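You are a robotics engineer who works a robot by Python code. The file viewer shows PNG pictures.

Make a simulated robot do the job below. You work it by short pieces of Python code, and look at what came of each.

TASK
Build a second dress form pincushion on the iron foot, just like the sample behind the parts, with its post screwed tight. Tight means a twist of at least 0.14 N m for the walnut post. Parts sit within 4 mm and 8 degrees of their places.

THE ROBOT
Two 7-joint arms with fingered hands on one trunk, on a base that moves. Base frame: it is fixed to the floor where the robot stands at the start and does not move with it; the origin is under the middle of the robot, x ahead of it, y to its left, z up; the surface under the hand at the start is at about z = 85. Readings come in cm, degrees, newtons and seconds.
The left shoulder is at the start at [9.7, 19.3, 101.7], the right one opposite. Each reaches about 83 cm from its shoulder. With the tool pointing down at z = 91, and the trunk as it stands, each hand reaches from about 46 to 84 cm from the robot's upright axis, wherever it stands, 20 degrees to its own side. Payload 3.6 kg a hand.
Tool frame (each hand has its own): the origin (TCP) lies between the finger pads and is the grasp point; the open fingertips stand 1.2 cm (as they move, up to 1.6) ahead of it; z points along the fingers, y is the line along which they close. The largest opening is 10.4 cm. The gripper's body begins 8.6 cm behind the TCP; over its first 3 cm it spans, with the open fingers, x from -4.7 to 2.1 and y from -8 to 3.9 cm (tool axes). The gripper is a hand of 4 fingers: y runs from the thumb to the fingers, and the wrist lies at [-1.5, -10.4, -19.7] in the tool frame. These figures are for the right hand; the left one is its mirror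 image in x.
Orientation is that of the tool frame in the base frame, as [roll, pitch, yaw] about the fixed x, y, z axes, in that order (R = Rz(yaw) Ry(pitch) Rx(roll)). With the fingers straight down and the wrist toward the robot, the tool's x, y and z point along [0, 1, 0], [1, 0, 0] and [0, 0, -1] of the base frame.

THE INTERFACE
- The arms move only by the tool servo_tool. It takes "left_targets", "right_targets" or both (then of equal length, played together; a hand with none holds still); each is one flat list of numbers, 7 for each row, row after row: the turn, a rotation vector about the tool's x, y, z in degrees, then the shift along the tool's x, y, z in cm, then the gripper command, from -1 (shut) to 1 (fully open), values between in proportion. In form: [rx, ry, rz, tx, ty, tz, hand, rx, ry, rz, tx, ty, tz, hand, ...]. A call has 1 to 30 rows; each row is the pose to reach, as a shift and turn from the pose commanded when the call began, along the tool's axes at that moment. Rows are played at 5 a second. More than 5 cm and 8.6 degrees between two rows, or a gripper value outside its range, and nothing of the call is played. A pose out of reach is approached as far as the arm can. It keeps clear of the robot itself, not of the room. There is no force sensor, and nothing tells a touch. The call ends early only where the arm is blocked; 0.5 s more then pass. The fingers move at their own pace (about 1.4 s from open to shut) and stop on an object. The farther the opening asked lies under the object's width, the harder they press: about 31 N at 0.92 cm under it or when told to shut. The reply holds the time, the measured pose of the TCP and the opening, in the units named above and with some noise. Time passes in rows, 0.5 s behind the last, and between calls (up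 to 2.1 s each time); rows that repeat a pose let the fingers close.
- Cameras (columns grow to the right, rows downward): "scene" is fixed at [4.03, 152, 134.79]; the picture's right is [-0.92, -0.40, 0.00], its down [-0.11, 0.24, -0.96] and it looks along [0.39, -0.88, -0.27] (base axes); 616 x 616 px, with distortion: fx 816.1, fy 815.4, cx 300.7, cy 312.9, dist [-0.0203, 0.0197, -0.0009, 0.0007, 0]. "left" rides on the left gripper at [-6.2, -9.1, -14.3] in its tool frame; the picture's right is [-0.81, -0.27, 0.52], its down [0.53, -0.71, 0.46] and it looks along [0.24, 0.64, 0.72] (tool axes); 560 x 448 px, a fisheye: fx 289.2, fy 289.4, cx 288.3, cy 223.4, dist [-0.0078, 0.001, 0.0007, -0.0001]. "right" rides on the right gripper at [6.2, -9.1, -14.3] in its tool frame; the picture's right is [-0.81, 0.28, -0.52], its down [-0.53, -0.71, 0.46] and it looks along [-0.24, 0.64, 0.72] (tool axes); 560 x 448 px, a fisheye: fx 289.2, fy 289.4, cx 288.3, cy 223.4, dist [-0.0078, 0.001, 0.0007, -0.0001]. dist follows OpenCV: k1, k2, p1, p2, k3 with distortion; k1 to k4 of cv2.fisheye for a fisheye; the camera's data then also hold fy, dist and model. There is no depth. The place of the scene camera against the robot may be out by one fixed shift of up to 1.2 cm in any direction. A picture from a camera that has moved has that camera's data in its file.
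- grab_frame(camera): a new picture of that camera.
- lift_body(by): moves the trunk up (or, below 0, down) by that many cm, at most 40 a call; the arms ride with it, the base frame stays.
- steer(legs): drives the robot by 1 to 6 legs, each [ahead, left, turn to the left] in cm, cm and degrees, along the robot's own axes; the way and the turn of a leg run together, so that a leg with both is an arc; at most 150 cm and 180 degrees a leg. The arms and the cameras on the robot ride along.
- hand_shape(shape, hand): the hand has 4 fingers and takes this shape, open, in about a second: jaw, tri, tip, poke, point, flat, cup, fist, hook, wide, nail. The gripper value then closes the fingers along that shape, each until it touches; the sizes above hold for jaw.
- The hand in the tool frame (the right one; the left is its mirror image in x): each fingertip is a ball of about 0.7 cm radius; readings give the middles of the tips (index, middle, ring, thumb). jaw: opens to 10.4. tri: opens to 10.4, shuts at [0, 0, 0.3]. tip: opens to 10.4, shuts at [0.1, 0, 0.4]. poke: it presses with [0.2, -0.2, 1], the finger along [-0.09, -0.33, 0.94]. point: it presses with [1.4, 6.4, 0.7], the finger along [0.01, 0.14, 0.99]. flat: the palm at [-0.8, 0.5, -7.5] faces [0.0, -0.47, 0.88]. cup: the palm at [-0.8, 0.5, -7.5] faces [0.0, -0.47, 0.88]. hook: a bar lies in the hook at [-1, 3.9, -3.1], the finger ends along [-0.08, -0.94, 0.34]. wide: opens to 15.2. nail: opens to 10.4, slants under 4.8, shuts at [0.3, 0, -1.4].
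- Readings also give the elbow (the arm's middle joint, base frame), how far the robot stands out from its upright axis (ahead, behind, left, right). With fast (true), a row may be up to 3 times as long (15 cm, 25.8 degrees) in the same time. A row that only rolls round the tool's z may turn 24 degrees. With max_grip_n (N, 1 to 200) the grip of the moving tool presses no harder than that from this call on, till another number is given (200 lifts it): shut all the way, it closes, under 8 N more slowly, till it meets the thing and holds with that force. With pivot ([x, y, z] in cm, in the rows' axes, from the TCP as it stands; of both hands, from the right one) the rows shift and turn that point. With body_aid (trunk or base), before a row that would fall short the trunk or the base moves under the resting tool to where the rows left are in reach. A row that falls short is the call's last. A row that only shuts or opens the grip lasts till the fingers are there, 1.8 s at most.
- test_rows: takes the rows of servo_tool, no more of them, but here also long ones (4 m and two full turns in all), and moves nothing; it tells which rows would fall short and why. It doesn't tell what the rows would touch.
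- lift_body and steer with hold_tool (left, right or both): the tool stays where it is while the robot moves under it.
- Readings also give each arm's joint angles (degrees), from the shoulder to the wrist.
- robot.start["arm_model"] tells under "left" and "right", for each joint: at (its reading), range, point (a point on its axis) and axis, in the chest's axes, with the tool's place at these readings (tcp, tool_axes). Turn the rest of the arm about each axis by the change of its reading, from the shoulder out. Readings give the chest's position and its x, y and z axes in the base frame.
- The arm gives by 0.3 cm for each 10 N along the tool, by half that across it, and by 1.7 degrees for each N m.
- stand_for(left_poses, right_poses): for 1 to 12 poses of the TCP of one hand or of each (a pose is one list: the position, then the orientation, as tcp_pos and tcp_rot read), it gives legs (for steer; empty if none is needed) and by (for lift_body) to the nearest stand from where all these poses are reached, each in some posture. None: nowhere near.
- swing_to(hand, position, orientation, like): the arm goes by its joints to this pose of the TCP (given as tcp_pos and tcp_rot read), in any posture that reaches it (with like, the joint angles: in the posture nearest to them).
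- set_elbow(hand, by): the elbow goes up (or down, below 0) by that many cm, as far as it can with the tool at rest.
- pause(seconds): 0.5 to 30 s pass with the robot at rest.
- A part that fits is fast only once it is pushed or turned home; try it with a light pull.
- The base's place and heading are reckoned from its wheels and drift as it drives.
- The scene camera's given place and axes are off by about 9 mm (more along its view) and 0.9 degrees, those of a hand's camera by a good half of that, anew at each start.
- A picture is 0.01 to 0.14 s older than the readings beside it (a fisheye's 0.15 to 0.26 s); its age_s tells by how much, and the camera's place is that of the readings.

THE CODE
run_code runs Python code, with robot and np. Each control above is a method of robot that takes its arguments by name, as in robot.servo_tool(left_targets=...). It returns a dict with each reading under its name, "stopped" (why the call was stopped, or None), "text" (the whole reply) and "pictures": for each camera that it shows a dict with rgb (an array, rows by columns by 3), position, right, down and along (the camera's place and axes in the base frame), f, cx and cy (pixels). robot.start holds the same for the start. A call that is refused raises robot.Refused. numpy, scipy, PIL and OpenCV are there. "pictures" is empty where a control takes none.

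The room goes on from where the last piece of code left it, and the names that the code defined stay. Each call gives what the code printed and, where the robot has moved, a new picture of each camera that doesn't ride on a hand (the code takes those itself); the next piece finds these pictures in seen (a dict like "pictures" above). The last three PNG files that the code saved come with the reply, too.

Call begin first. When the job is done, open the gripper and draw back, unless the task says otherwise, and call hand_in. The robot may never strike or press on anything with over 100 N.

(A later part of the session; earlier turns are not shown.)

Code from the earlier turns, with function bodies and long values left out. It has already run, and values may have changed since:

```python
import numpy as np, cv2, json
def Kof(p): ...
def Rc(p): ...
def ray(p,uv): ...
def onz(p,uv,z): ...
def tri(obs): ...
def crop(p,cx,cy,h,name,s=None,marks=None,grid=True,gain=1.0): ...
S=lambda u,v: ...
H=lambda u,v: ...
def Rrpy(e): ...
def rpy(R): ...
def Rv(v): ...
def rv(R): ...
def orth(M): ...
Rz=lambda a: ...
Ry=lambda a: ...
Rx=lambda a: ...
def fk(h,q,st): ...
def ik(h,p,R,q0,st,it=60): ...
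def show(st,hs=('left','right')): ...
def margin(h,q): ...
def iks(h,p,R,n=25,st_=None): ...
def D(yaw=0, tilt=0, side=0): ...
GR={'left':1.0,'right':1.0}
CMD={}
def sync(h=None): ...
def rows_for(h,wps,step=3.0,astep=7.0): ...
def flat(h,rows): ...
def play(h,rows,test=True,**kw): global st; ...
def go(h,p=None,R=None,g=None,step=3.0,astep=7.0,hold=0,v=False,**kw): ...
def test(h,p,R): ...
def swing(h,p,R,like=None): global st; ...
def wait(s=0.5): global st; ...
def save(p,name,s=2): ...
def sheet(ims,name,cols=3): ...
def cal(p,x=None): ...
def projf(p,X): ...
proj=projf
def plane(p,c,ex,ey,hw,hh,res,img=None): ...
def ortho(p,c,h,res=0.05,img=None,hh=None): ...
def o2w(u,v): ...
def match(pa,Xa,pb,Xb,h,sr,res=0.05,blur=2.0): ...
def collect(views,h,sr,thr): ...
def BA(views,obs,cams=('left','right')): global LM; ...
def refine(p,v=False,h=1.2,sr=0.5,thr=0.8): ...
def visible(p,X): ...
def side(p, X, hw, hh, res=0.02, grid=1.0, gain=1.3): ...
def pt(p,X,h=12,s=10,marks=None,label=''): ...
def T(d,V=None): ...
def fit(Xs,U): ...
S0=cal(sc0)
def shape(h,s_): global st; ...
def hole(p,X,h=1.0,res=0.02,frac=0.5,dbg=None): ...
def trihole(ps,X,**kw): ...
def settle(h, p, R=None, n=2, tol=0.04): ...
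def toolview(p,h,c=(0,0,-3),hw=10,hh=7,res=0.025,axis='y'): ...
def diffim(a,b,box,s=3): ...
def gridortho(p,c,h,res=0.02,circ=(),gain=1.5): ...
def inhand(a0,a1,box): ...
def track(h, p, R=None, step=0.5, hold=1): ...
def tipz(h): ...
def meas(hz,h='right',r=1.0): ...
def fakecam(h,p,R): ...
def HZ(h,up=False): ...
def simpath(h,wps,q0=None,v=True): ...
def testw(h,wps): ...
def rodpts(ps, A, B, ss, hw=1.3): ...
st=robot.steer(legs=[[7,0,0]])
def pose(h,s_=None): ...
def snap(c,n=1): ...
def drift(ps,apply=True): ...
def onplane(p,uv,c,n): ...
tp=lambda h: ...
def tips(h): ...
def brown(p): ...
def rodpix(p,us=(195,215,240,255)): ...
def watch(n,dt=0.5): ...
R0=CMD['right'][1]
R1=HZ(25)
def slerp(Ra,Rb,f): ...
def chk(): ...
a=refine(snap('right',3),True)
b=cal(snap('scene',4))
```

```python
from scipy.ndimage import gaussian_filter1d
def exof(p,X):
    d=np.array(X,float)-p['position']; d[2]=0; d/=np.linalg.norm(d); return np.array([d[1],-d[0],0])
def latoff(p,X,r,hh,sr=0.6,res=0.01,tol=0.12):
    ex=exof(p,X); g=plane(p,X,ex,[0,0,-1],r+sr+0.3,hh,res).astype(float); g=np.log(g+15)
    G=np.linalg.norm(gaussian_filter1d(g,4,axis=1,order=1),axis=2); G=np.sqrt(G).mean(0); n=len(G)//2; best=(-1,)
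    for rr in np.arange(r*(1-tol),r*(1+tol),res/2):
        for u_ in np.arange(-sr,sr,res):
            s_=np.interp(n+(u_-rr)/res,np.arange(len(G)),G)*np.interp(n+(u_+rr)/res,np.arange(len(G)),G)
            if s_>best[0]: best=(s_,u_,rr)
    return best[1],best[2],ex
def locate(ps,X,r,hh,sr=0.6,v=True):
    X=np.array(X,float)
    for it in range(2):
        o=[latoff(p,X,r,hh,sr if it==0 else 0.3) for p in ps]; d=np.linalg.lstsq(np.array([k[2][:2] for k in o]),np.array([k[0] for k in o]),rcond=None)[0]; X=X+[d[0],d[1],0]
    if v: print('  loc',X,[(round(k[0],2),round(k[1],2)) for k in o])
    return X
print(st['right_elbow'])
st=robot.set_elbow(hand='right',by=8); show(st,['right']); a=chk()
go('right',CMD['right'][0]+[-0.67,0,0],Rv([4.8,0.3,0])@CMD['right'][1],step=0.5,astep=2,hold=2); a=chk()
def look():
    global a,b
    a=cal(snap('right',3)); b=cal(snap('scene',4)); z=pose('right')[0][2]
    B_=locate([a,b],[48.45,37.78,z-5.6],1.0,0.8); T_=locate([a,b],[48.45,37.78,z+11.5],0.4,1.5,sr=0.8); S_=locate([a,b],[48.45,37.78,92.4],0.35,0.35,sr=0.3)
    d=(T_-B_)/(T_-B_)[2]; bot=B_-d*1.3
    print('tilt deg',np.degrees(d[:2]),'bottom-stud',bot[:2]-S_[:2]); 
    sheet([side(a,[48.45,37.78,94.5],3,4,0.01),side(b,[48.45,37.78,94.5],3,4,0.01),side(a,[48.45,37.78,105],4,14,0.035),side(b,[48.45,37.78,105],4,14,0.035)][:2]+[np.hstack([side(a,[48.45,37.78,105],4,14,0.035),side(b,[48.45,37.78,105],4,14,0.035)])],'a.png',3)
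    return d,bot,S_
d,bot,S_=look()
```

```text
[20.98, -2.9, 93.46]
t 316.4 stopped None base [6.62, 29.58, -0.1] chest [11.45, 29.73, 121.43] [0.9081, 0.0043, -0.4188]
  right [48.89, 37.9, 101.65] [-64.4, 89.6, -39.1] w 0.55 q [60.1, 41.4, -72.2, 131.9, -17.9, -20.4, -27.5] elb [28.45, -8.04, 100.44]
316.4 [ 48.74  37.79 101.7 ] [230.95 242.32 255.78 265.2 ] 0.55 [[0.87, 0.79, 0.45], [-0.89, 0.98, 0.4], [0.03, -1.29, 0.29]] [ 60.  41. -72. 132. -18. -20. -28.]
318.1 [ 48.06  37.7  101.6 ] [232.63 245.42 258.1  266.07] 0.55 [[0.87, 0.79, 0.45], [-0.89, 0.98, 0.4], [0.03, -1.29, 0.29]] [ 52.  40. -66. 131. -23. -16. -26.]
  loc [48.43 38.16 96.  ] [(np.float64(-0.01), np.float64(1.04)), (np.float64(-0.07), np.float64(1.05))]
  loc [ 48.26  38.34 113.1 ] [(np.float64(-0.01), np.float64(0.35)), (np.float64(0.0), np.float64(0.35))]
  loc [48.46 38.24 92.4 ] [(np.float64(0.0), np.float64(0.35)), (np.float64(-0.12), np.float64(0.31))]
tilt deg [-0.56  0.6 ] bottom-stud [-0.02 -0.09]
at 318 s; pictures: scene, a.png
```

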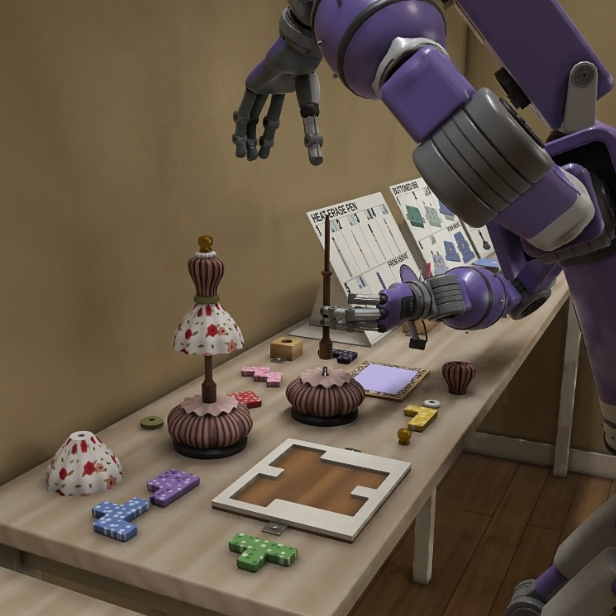

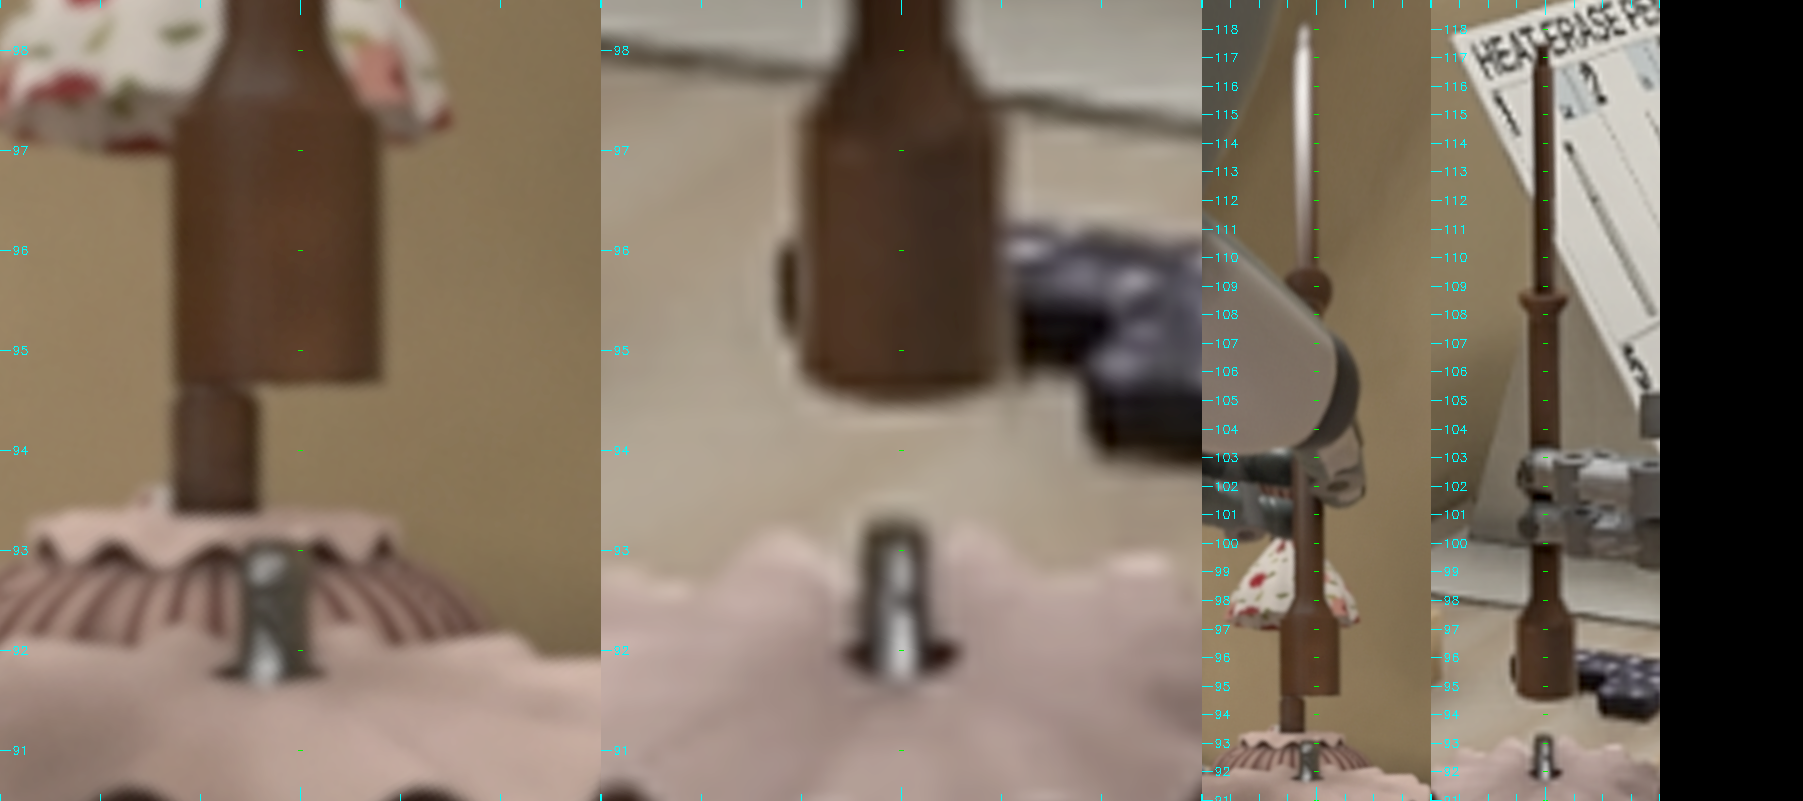

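```python
def rel(zb,zs=92.5,v=True):
    global a,b
    a=cal(snap('right',3)); b=cal(snap('scene',5)); us=[];E=[]
    for p in (a,b):
        u1=latoff(p,[48.45,37.78,zb],1.02,0.7,0.7,tol=0.05); u0=latoff(p,[48.45,37.78,zs],0.33,0.25,0.45,tol=0.1); us.append((u1[0],u0[0])); E.append(u1[2][:2])
    us=np.array(us); d=np.linalg.solve(np.array(E),us[:,0]-us[:,1])
    if v: print('sock/stud',us.ravel(),'d',d)
    return d
def pic(name='a.png'):
    sheet([side(a,[48.45,37.78,94.5],3,4,0.01),side(b,[48.45,37.78,94.5],3,4,0.01),np.hstack([side(a,[48.45,37.78,105],4,14,0.035),side(b,[48.45,37.78,105],4,14,0.035)])],name,3)
go('right',CMD['right'][0]+[0.03,0.09,-1.15],step=0.6,hold=2); chk()
d=rel(94.5); pic()
```

```text
319.0 [ 47.88  37.97 100.76] [232.66 244.65 257.39 265.75] 0.55 [[0.87, 0.79, 0.45], [-0.89, 0.98, 0.4], [0.03, -1.29, 0.29]] [ 49.  39. -65. 130. -24. -14. -26.]
sock/stud [-0.3  -0.17 -0.01 -0.07] d [-0.1   0.09]
at 319 s; pictures: scene, a.png
```

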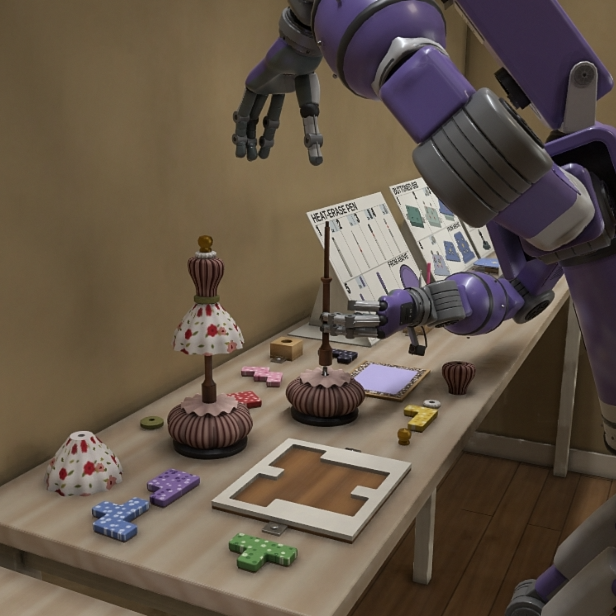

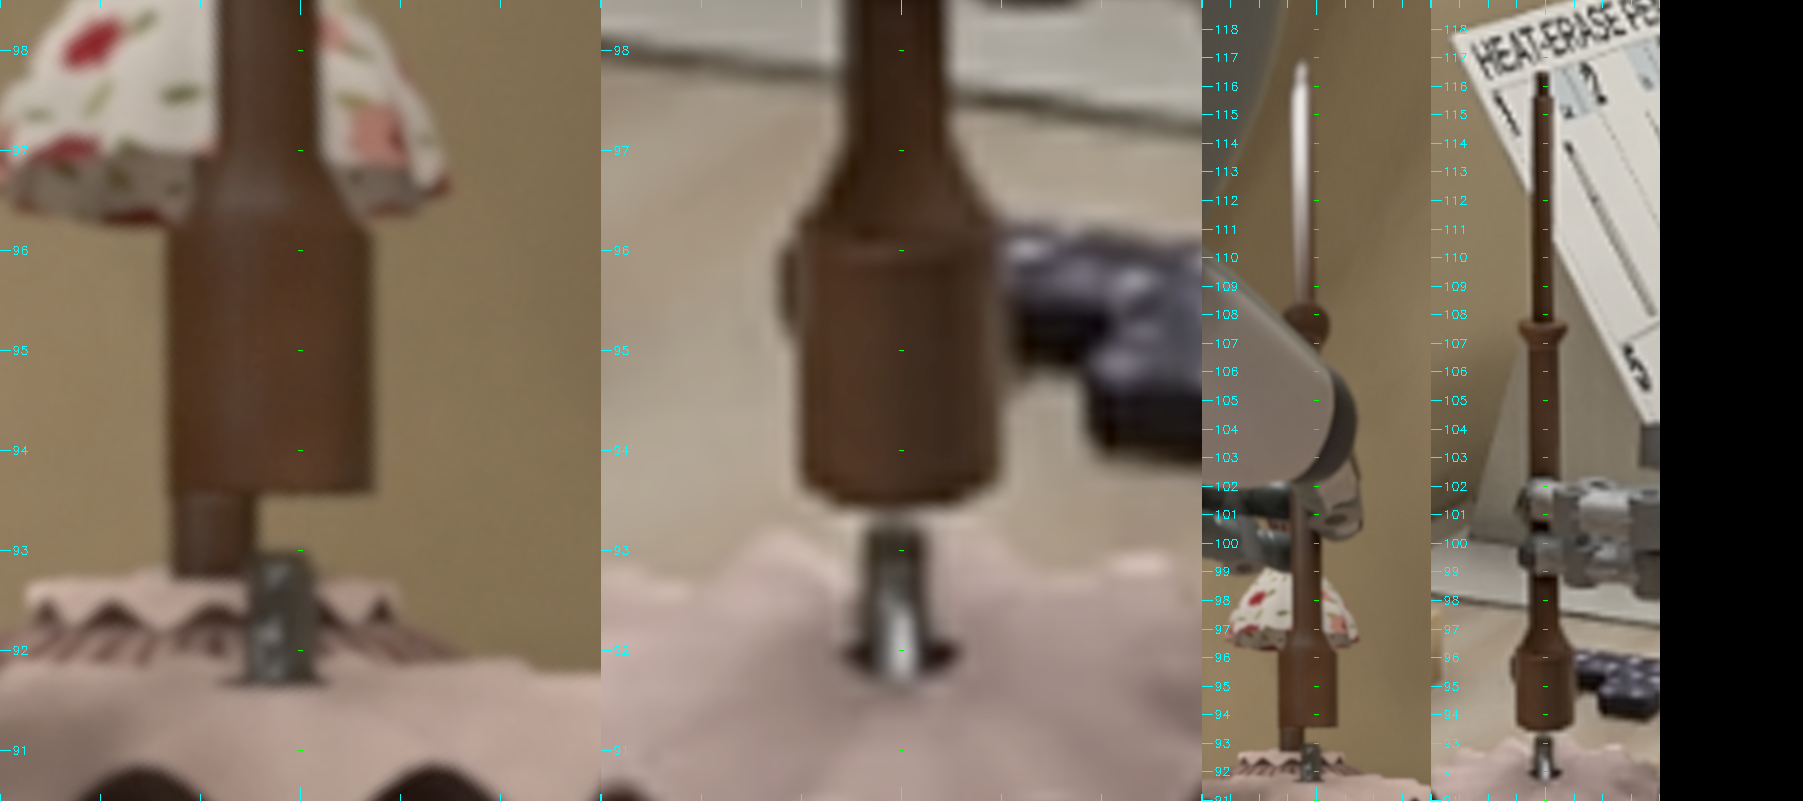

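```python
def sockbot(p):
    # pixel position along the post of the socket's lower edge in the right camera (in-hand slip)
    w=p['rgb'].astype(np.float32).mean(2); o=np.array([195,233.]); e=np.array([-0.87,-0.49]); n=np.array([0.49,-0.87]); t=np.arange(0,30,0.1); pr=0
    for k in (-12,-10,10,12):
        P_=o+t[:,None]*e+k*n; pr=pr+cv2.remap(w,P_[:,:1].astype(np.float32),P_[:,1:].astype(np.float32),cv2.INTER_LINEAR)[:,0]
    return t[gaussian_filter1d(pr,6,order=1).argmax()].round(1)
print(sockbot(a))
for i in range(4):
    go('right',CMD['right'][0]+[-0.6*d[0],-0.6*d[1],-0.22],hold=2); z=pose('right')[0][2]
    d=rel(z-6.1,92.3); print(CMD['right'][0],pose('right')[0],rodpix(a),sockbot(a),st['right_elbow'])
    if z<100.4 and np.linalg.norm(d)>0.2: break
pic()
```

```text
17.0
sock/stud [-0.22 -0.15 -0.02 -0.17] d [-0.13 -0.07]
[ 48.02  37.74 100.43] [ 48.06  37.86 100.52] [232.39 244.66 256.72 265.74] 17.1 [25.1, -7.16, 97.55]
sock/stud [-0.21 -0.19 -0.13 -0.16] d [-0.03 -0.01]
[ 48.1   37.78 100.21] [ 48.11  37.76 100.31] [232.27 243.82 255.84 265.61] 28.7 [25.1, -6.99, 97.57]
sock/stud [-0.11 -0.09 -0.13 -0.07] d [0.03 0.08]
[48.12 37.78 99.99] [48.13 37.87 99.98] [232.43 242.65 255.57 265.49] 26.5 [24.48, -6.9, 97.41]
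sock/stud [-0.09 -0.02 -0.03 -0.08] d [-0.07  0.03]
[48.1  37.73 99.77] [48.02 37.64 99.81] [232.4  242.17 255.72 265.95] 24.8 [24.62, -7.01, 97.4]
at 322 s; pictures: scene, a.png
```

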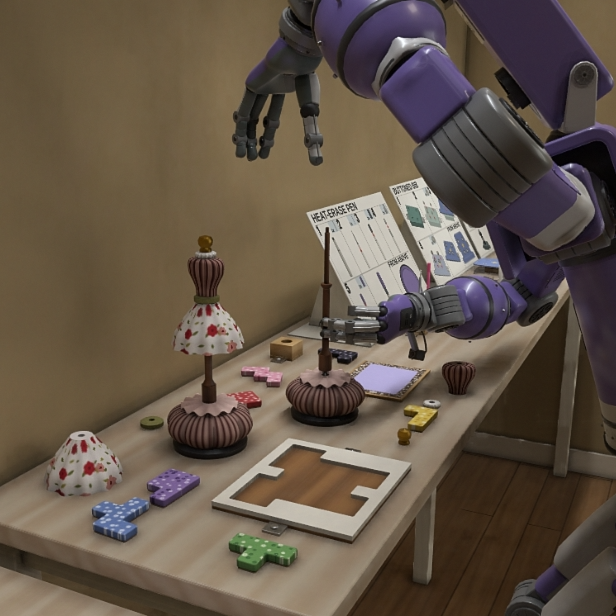

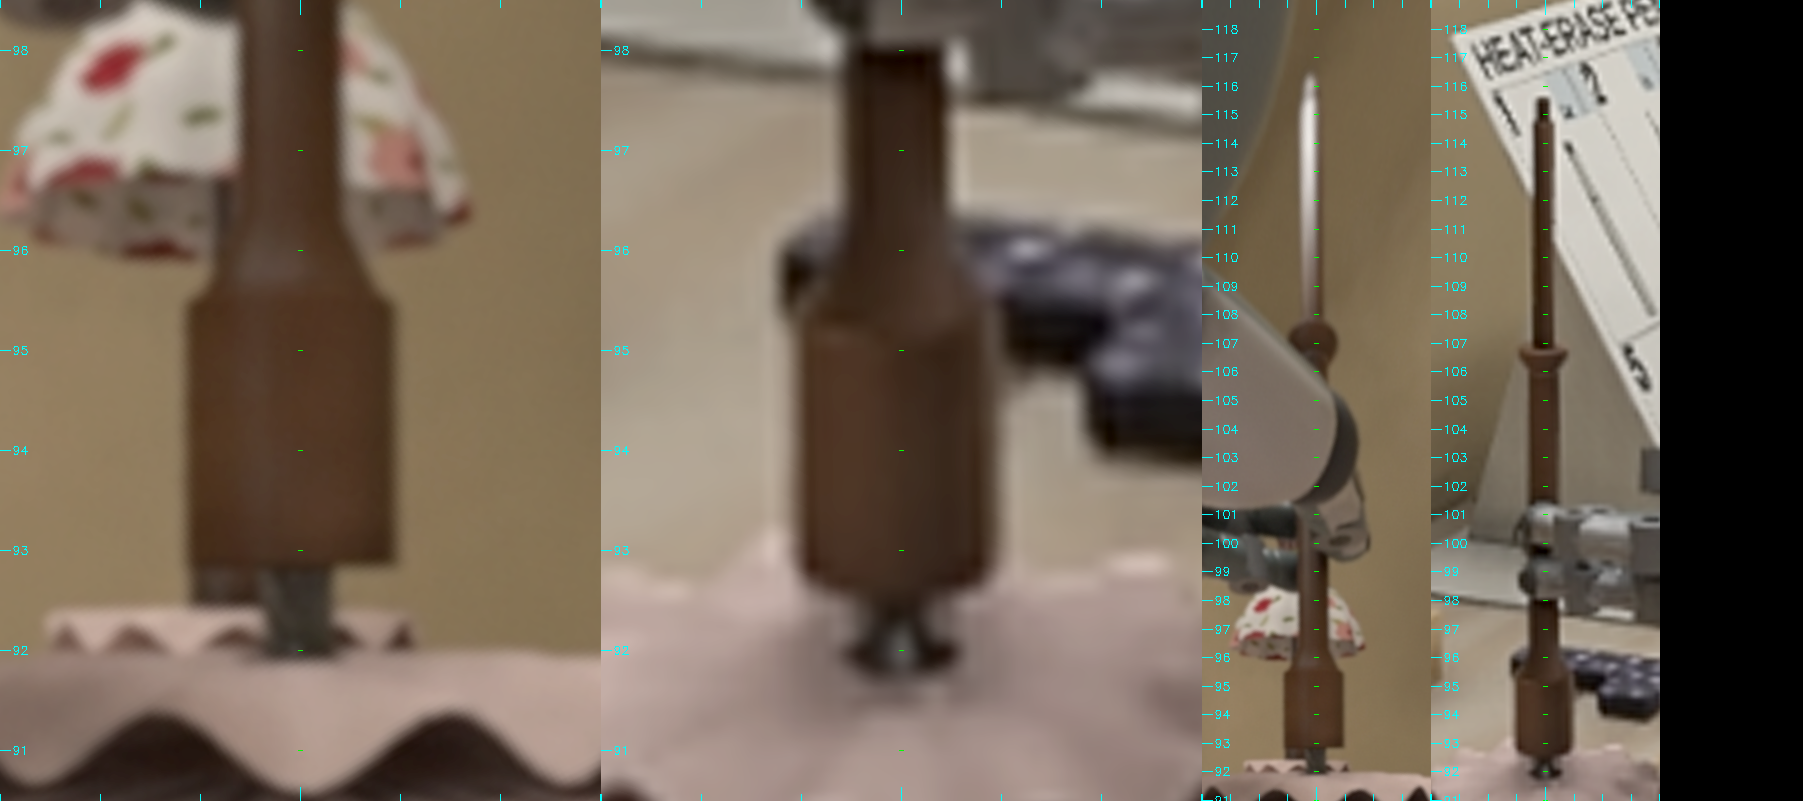

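```python
bref=b; TP=plane(bref,[48.45,37.78,106.5],exof(bref,[48.45,37.78,106]),[0,0,-1],1.0,0.9,0.02)
def postz(n=4,b_=None):
    b_=b_ or cal(snap('scene',n)); I=plane(b_,[48.45,37.78,106.5],exof(b_,[48.45,37.78,106]),[0,0,-1],1.8,2.1,0.02)
    M=cv2.matchTemplate(I.astype(np.float32),TP.astype(np.float32),cv2.TM_CCOEFF_NORMED); j,i=np.unravel_index(M.argmax(),M.shape)
    return np.array([(i-M.shape[1]//2)*0.02,92.85-(j-M.shape[0]//2)*0.02,M.max()])
print(postz())
for i in range(4):
    go('right',CMD['right'][0]+[0,0,-0.2],hold=2); z=postz(); a=cal(snap('right',2))
    print(CMD['right'][0],pose('right')[0],z,rodpix(a),tips('right'))
    if z[1]-(pose('right')[0][2]-99.81+92.85)>0.17: break
b=cal(snap('scene',4)); pic()
```

```text
[ 0.   92.85  1.  ]
[48.1  37.73 99.57] [48.04 37.77 99.54] [ 0.   92.63  0.99] [232.13 241.86 255.69 266.53] [[0.87, 0.79, 0.45], [-0.89, 0.98, 0.4], [0.09, -1.29, 0.43]]
[48.1  37.73 99.37] [48.02 37.75 99.45] [ 0.   92.45  0.99] [231.89 241.74 255.98 266.7 ] [[0.87, 0.79, 0.45], [-0.94, 1.04, 0.29], [0.02, -1.27, 0.29]]
[48.1  37.73 99.17] [48.   37.76 99.36] [ 0.   92.45  0.99] [231.67 242.31 255.98 266.89] [[0.87, 0.79, 0.45], [-0.94, 1.04, 0.29], [-0.08, -1.3, 0.31]]
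[48.1  37.73 98.97] [48.18 37.86 98.98] [ 0.   92.45  0.99] [231.59 242.42 255.92 266.6 ] [[0.87, 0.79, 0.45], [-0.94, 1.04, 0.29], [-0.08, -1.3, 0.31]]
at 325 s; pictures: scene, a.png
```

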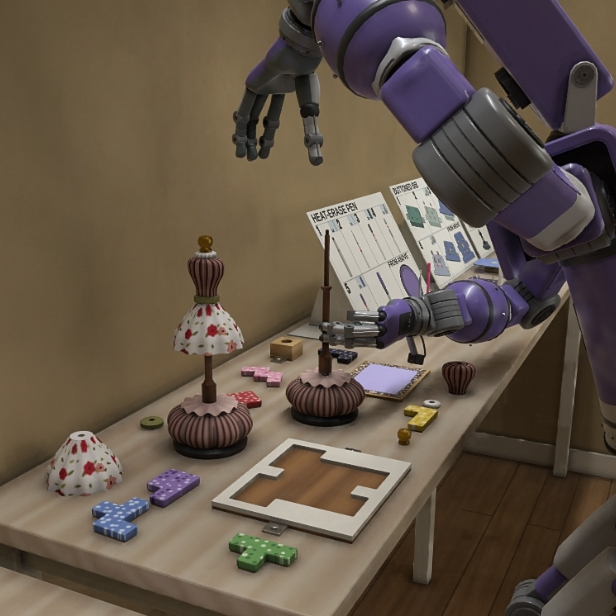

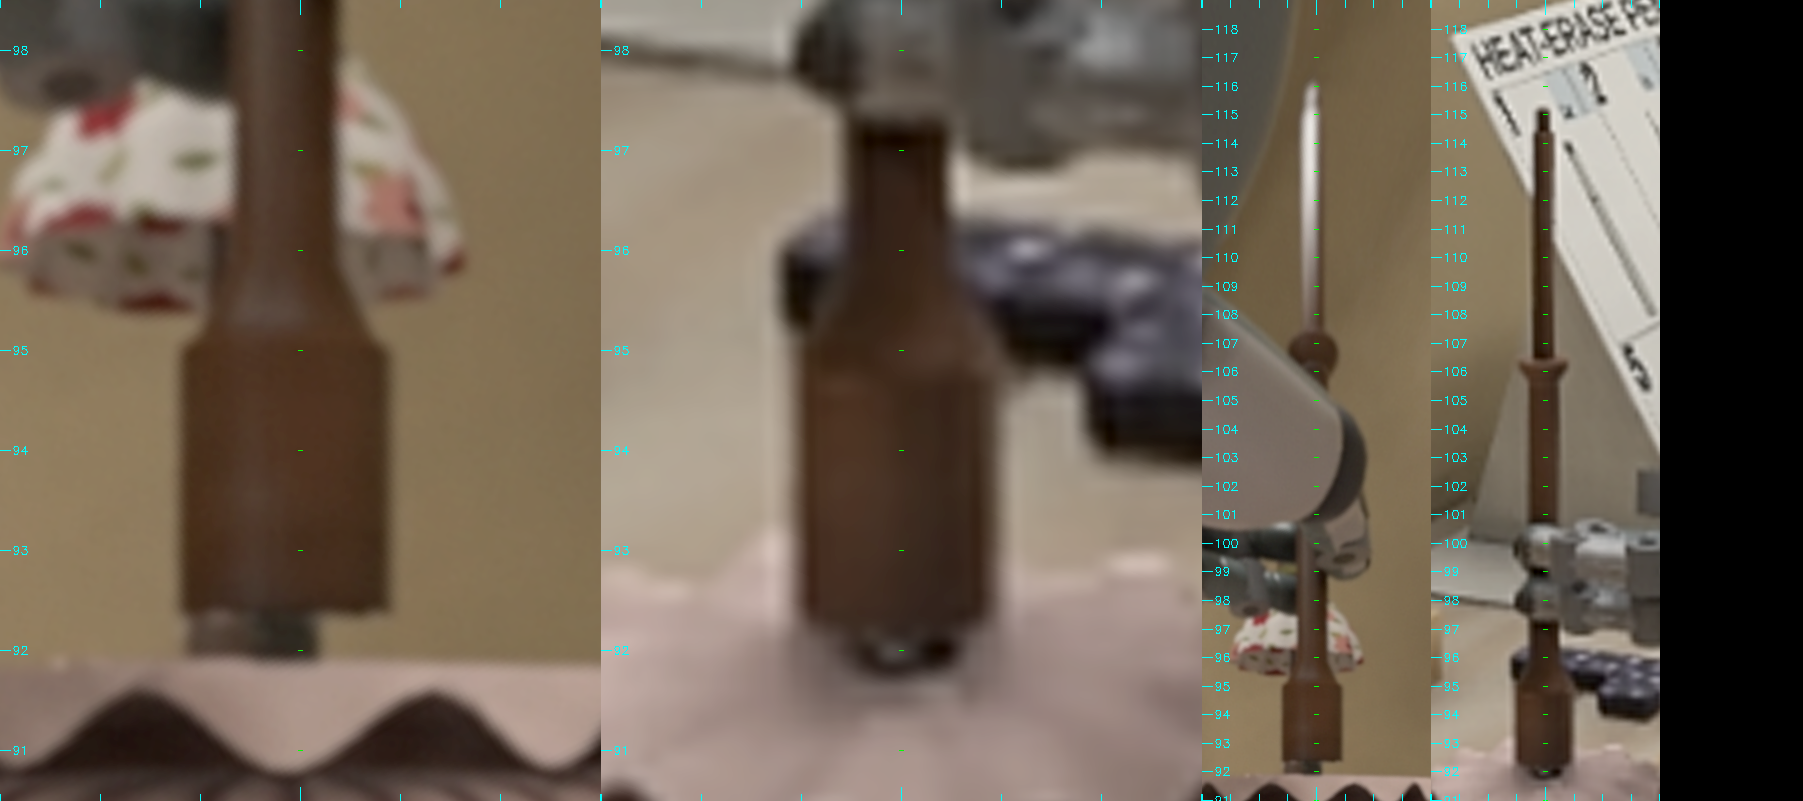

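```python
AXP=np.array([48.45,37.78,0])
def turn(h,ang,dz=0,g=None,astep=6,ax=None,hold=1,**kw):
    ax=AXP if ax is None else ax; p0,R0=CMD[h]; n=max(1,int(np.ceil(abs(ang)/astep))); g=GR[h] if g is None else g
    rows=[(Rz(ang*i/n)@(p0-ax)+ax+[0,0,dz*i/n],Rz(ang*i/n)@R0,g) for i in range(1,n+1)]
    return play(h,rows+[rows[-1]]*hold,**kw)
def head(h='right'): z=pose(h)[1][:,2]; return round(np.degrees(np.arctan2(z[1],z[0])),1)
st=robot.set_elbow(hand='right',by=6); show(st,['right'])
for i in range(3):
    turn('right',-12,-0.03,astep=4); a=cal(snap('right',2)); print(head(),pose('right')[0],postz(),rodpix(a),tips('right'),np.round(st['right_joint angles']),st['right_elbow'])
b=cal(snap('scene',4)); pic()
```

```text
t 326.5 stopped None base [6.62, 29.58, -0.1] chest [11.27, 29.78, 121.59] [0.9088, 0.0043, -0.4172]
  right [48.28, 37.77, 98.91] [66.7, 85.2, 91.6] w 0.67 q [68.1, 42.5, -88.5, 127.0, -62.3, -25.0, 19.0] elb [30.56, -8.61, 102.67]
13.3 [48.07 37.86 98.9 ] [ 0.   92.45  0.99] [232.96 242.79 256.4  264.86] [[0.86, 0.79, 0.49], [-0.94, 1.04, 0.29], [-0.03, -1.3, 0.32]] [ 67.  37. -92. 129. -54. -43.   6.] [31.35, -5.92, 100.82]
0.9 [48.25 38.02 98.78] [ 0.   92.45  0.99] [235.   243.97 257.16 265.61] [[0.86, 0.79, 0.49], [-0.94, 1.04, 0.29], [-0.06, -1.34, 0.48]] [ 62.  29. -91. 128. -54. -58.  -3.] [30.57, -1.86, 97.72]
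-11.0 [48.24 38.05 98.8 ] [ 0.   92.45  0.99] [234.79 244.44 257.42 266.36] [[0.86, 0.79, 0.49], [-0.94, 1.04, 0.29], [0.07, -1.4, 0.4]] [ 57.  20. -90. 124. -57. -72.  -9.] [29.54, 2.9, 94.84]
at 330 s; pictures: scene, a.png
```

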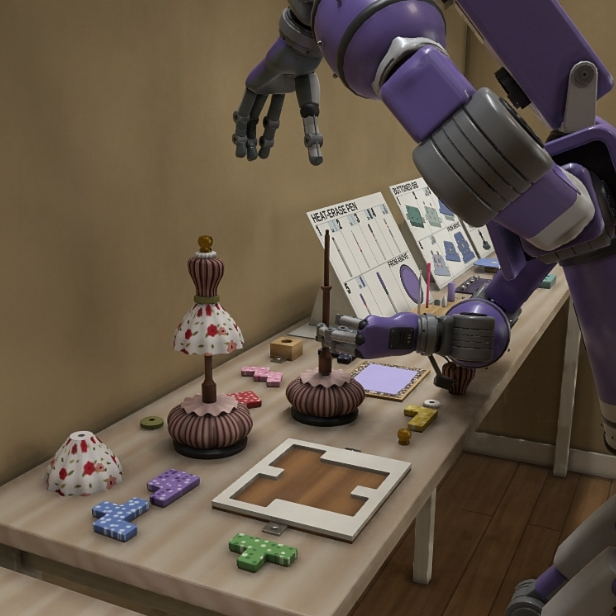

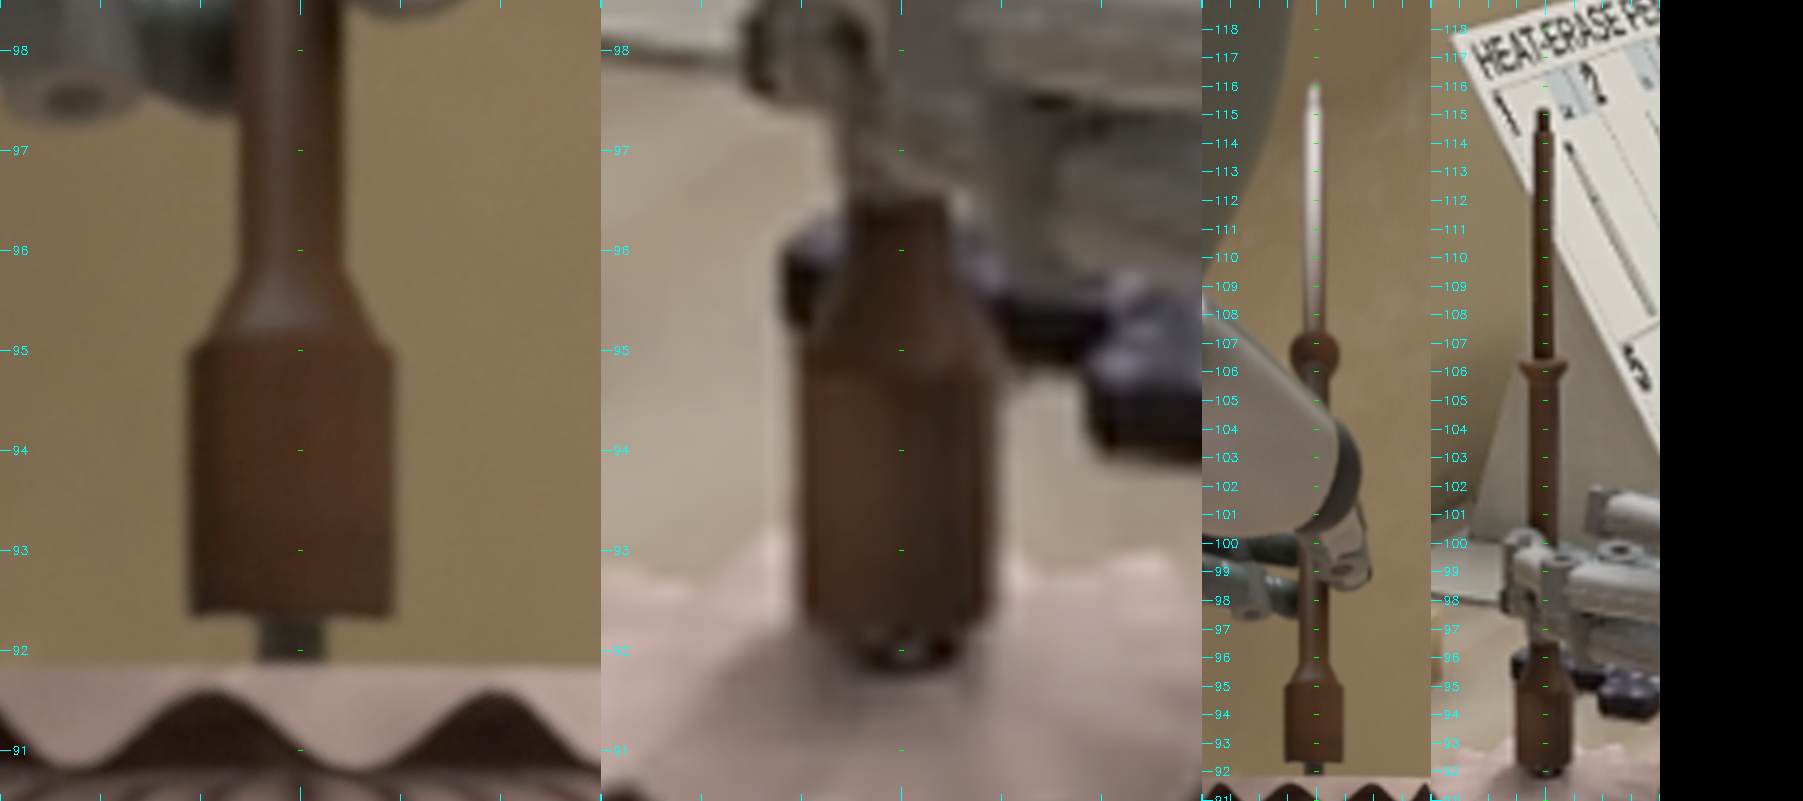

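```python
st=robot.set_elbow(hand='right',by=14); show(st,['right'])
print(postz())
go('right',CMD['right'][0]+[0,0,0.6],step=0.3,hold=2); print(pose('right')[0],postz(),tips('right'),st['right_elbow'])
a=cal(snap('right',8)); b=cal(snap('scene',6))
def grain(p,zc,r=1.0,hh=1.1,ax=(48.45,37.78),span=70,gain=12):
    # unwrapped cylinder surface, columns = world azimuth
    d=p['position'][:2]-np.array(ax); a0=np.degrees(np.arctan2(d[1],d[0])); th=np.radians(a0+np.arange(-span,span+.1,0.5)); zs=zc+np.arange(hh,-hh,-0.02)
    X=np.stack([ax[0]+r*np.cos(th)[None]+0*zs[:,None],ax[1]+r*np.sin(th)[None]+0*zs[:,None],zs[:,None]+0*th[None]],2)
    uv=proj(p,X.reshape(-1,3)).reshape(X.shape[:2]+(2,)).astype(np.float32)
    g=cv2.remap(p['rgb'].astype(np.float32),uv[...,0],uv[...,1],cv2.INTER_CUBIC); return g
def enh(g,gain=14): return np.clip(128+gain*(g-cv2.GaussianBlur(g,(0,0),25)),0,255).astype(np.uint8)
sheet([cv2.resize(enh(grain(a,93.7)),None,fx=3,fy=3),cv2.resize(enh(grain(b,93.7)),None,fx=3,fy=3),crop(b,455,375,40,None,s=6),crop(S0,455,375,40,None,s=6)],'a.png',2)
```

```text
t 331.3 stopped None base [6.62, 29.58, -0.1] chest [11.41, 29.74, 121.46] [0.9081, 0.0042, -0.4188]
  right [48.4, 38.17, 98.71] [65.1, 85.0, 54.5] w 0.48 q [96.3, 7.0, -125.2, 124.4, -38.1, -104.0, 19.2] elb [42.1, 9.3, 108.75]
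[ 0.   92.45  0.99]
[48.16 37.93 99.47] [-0.1  92.67  0.99] [[0.86, 0.79, 0.49], [-0.92, 1.13, 0.41], [-0.07, -1.29, 0.23]] [41.79, 8.36, 108.2]
at 332 s; pictures: scene, a.png
```

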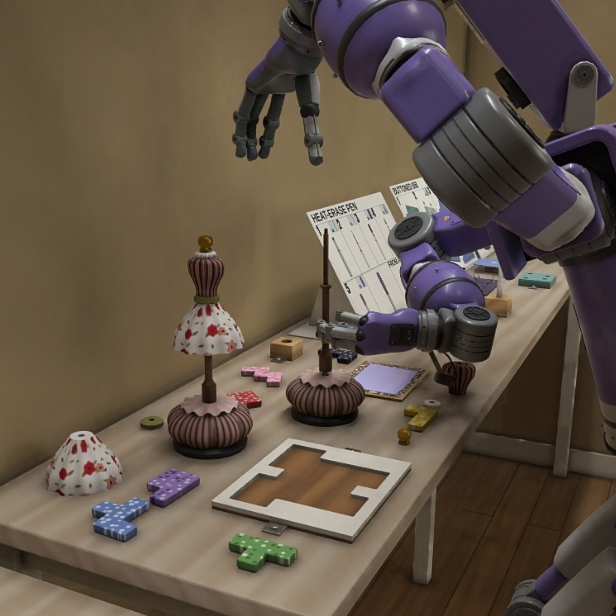

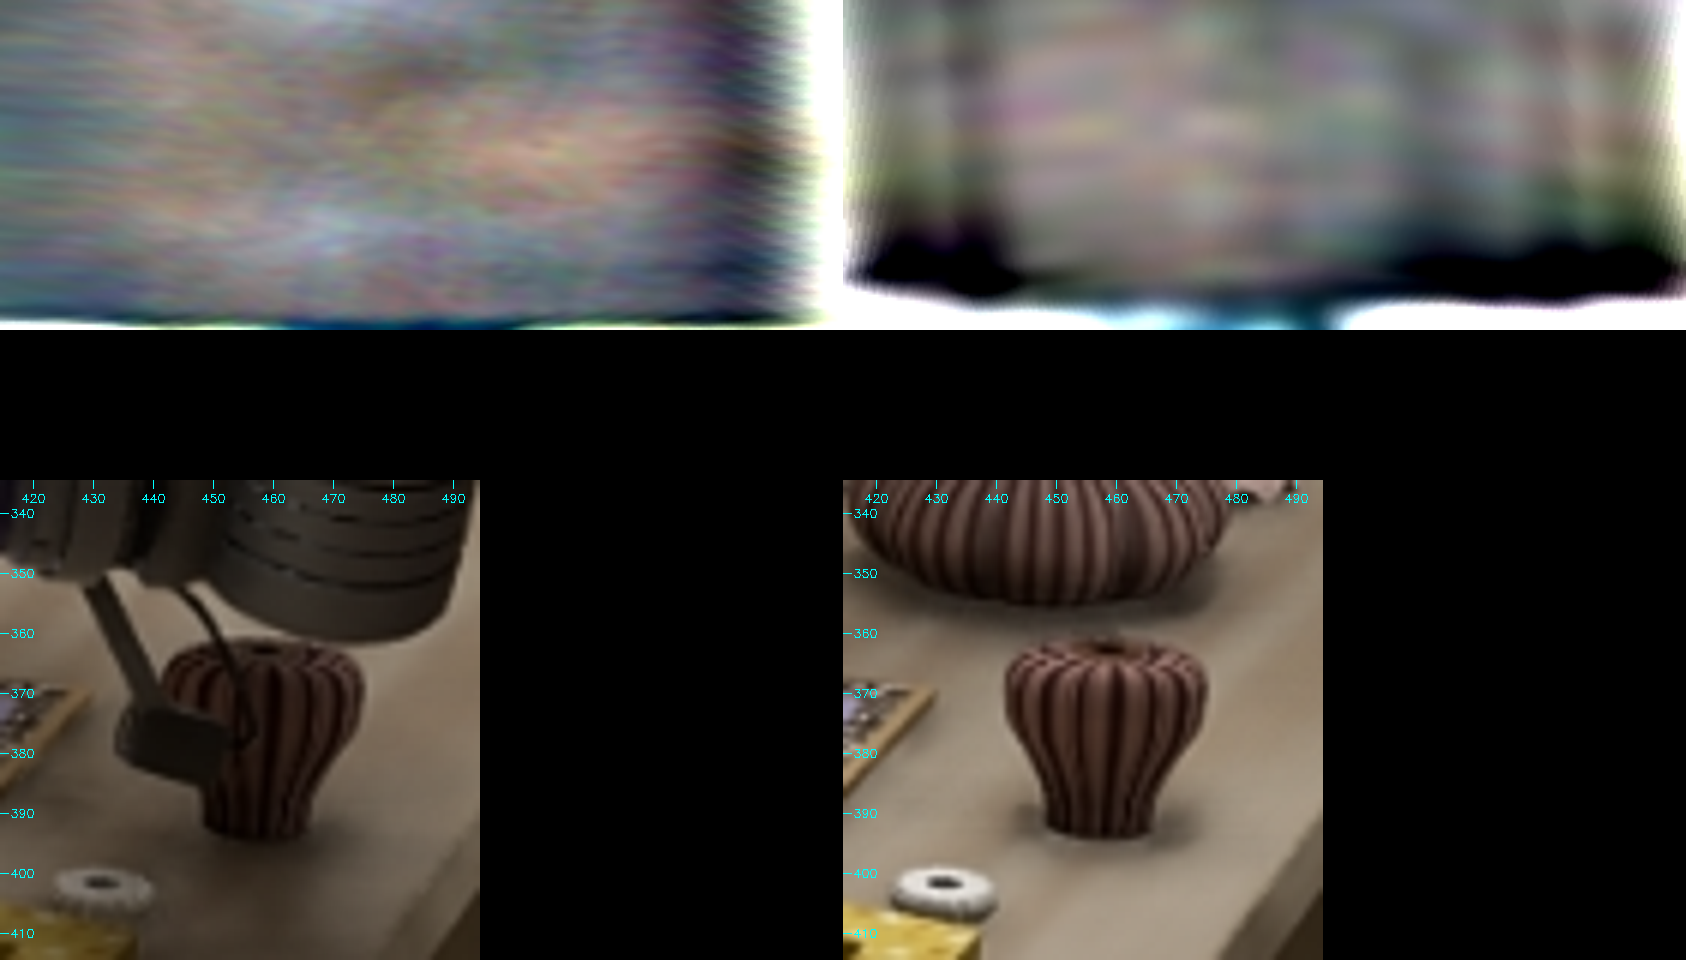

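```python
go('right',CMD['right'][0]+[0.05,0,-0.55],step=0.3,hold=2); print(pose('right')[0],postz(),tips('right'),st['right_elbow'])
go('right',g=-0.72,hold=4); print(postz(),tips('right'))
wait(1.5); print(postz(),tips('right'))
a=cal(snap('right',3)); b=cal(snap('scene',4)); pic()
```

```text
[48.11 37.97 98.93] [ 0.04 92.39  0.99] [[0.86, 0.79, 0.49], [-0.91, 1.07, 0.4], [-0.16, -1.25, 0.28]] [40.94, 7.71, 106.7]
[-0.02 92.43  0.99] [[0.97, 1.37, 0.41], [-0.94, 1.42, 0.34], [-0.03, -1.55, 0.26]]
[-0.02 92.43  0.99] [[0.97, 1.37, 0.41], [-0.94, 1.42, 0.34], [-0.03, -1.55, 0.26]]
at 337 s; pictures: scene, a.png
```

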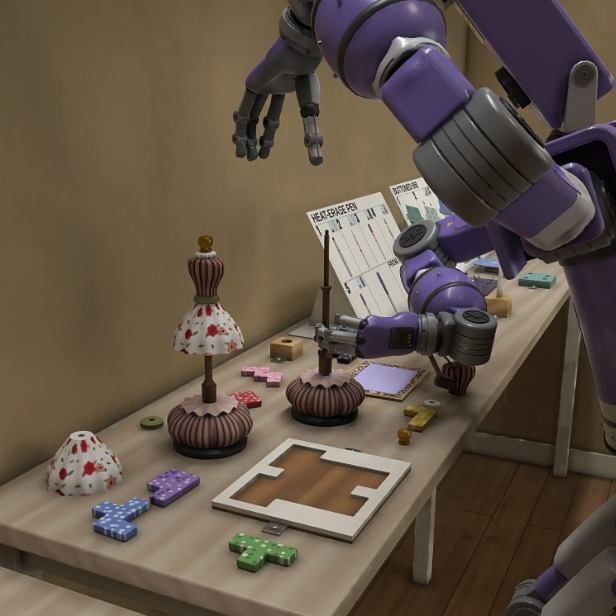

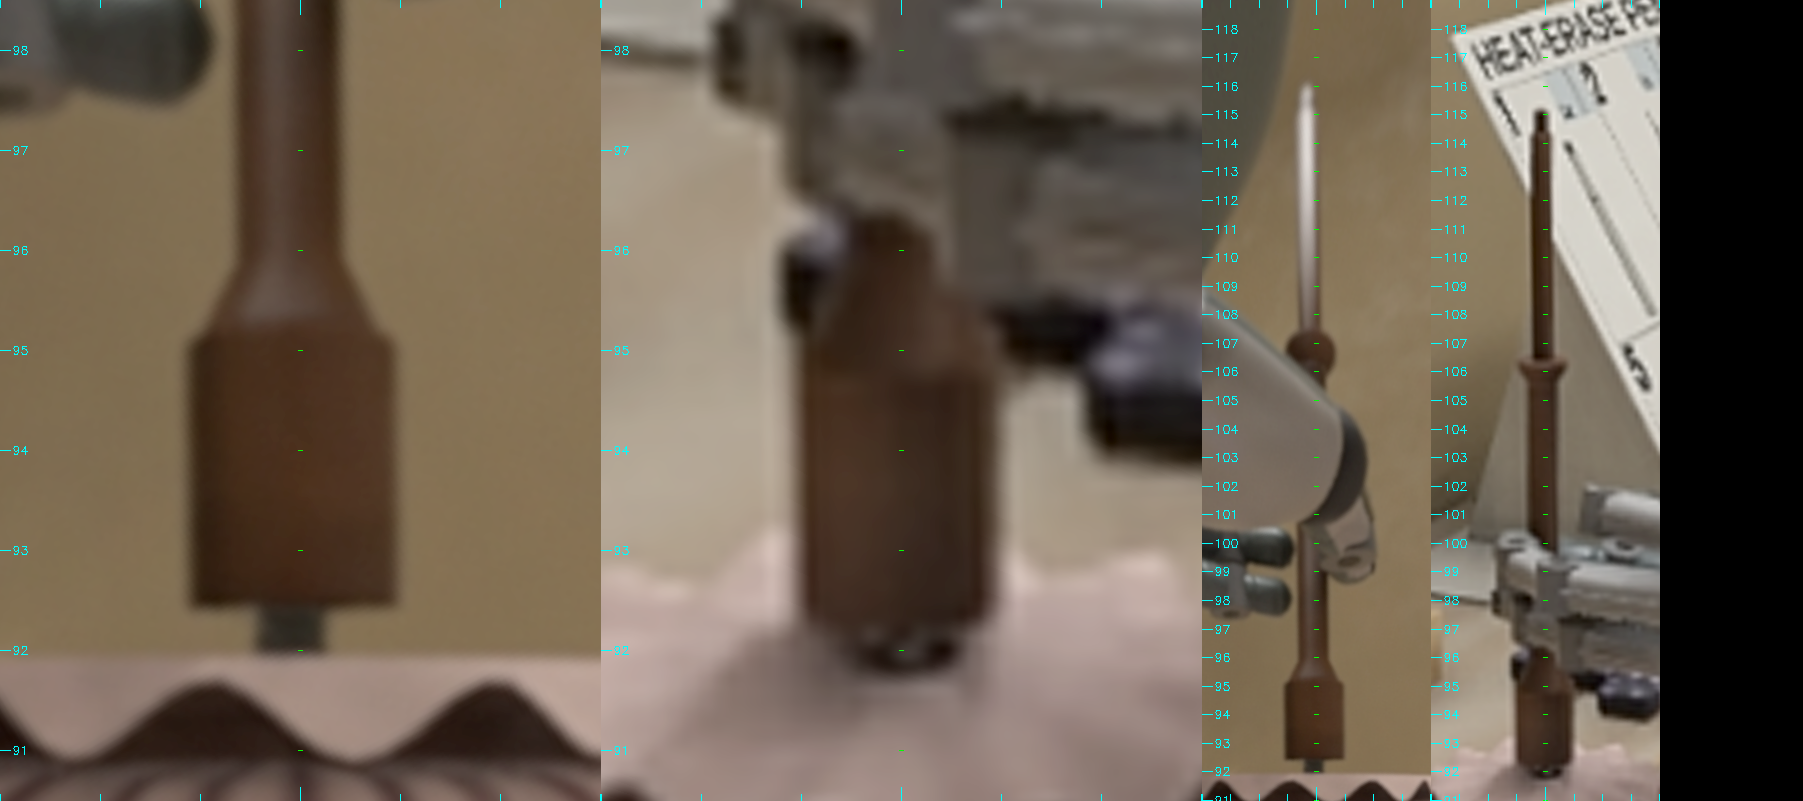

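```python
def gp(h_,z,zt=0.0,yt=-0.1): R=HZ(h_); return np.array([AXP[0],AXP[1],z])-R@[0,yt,zt],R
go('right',g=-0.4,hold=2)
go('right',*gp(-8,103),step=1.5,astep=3)
print(testw('right',[gp(h_,103) for h_ in (20,45,70,95,70,45,20,5)]))
simpath('right',[gp(h_,103) for h_ in (20,45,70,95,70,45,20,5)])
turn('right',50,astep=6); show(st,['right']); turn('right',50,astep=6,hold=2); show(st,['right'])
a=cal(snap('right',3)); b=cal(snap('scene',4)); print(postz(b_=b),pose('right')[0],CMD['right'][0]); pic()
```

```text
15
every row is in reach
right fingertips at the last pose, as now bent (base frame): [[48.8, 40.2, 102.0], [48.8, 40.2, 103.8], [43.2, 36.8, 105.4], [49.1, 35.7, 102.9]]
[ 48.42  37.87 103.  ] [ 106.   34. -121.  136.  -46.  -55.   23.] err 0.01 elb [ 40.  -5. 115.] wr [ 33.  21. 105.]
[ 48.38  37.85 103.  ] [ 107.   45. -115.  124. -105.  -21.   82.] err 0.01 elb [ 37. -10. 116.] wr [ 42.  17. 104.]
[ 48.36  37.81 103.  ] [ 125.   31. -135.  103. -140.  -53.  125.] err 0.0 elb [ 41.  -4. 123.] wr [ 51.  16. 104.]
[ 48.35  37.77 103.  ] [ 123.   16. -138.   77. -153.  -85.  139.] err 0.01 elb [ 44.   4. 123.] wr [ 60.  19. 104.]
[ 48.36  37.81 103.  ] [ 125.   31. -135.  103. -140.  -53.  125.] err 0.01 elb [ 41.  -4. 123.] wr [ 51.  16. 104.]
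[ 48.38  37.85 103.  ] [ 103.   46. -110.  124. -108.  -19.   84.] err 0.01 elb [ 36. -10. 115.] wr [ 42.  17. 104.]
[ 48.42  37.87 103.  ] [  96.   38. -111.  136.  -43.  -48.   14.] err 0.01 elb [ 38.  -6. 111.] wr [ 33.  21. 105.]
[ 48.44  37.88 103.  ] [  91.   27. -109.  137.  -37.  -73.    4.] err 0.0 elb [ 39.  -1. 108.] wr [ 30.  26. 105.]
t 341.5 stopped None base [6.62, 29.58, -0.1] chest [11.22, 29.76, 121.55] [0.9087, 0.0043, -0.4175]
  right [48.53, 37.94, 102.81] [-16.9, 89.8, 25.1] w 2.82 q [106.8, 43.9, -116.3, 125.4, -91.5, -23.6, 68.7] elb [37.14, -9.09, 116.16]
t 343.9 stopped None base [6.62, 29.58, -0.1] chest [11.22, 29.73, 121.5] [0.9084, 0.0043, -0.4181]
  right [48.41, 37.85, 102.8] [-161.0, 89.7, -68.7] w 2.82 q [123.3, 17.3, -138.2, 79.7, -151.4, -81.3, 137.5] elb [43.44, 3.28, 122.97]
[ 0.02 92.37  0.59] [ 48.26  37.74 102.85] [ 48.35  37.78 103.  ]
at 344 s; pictures: scene, a.png
```

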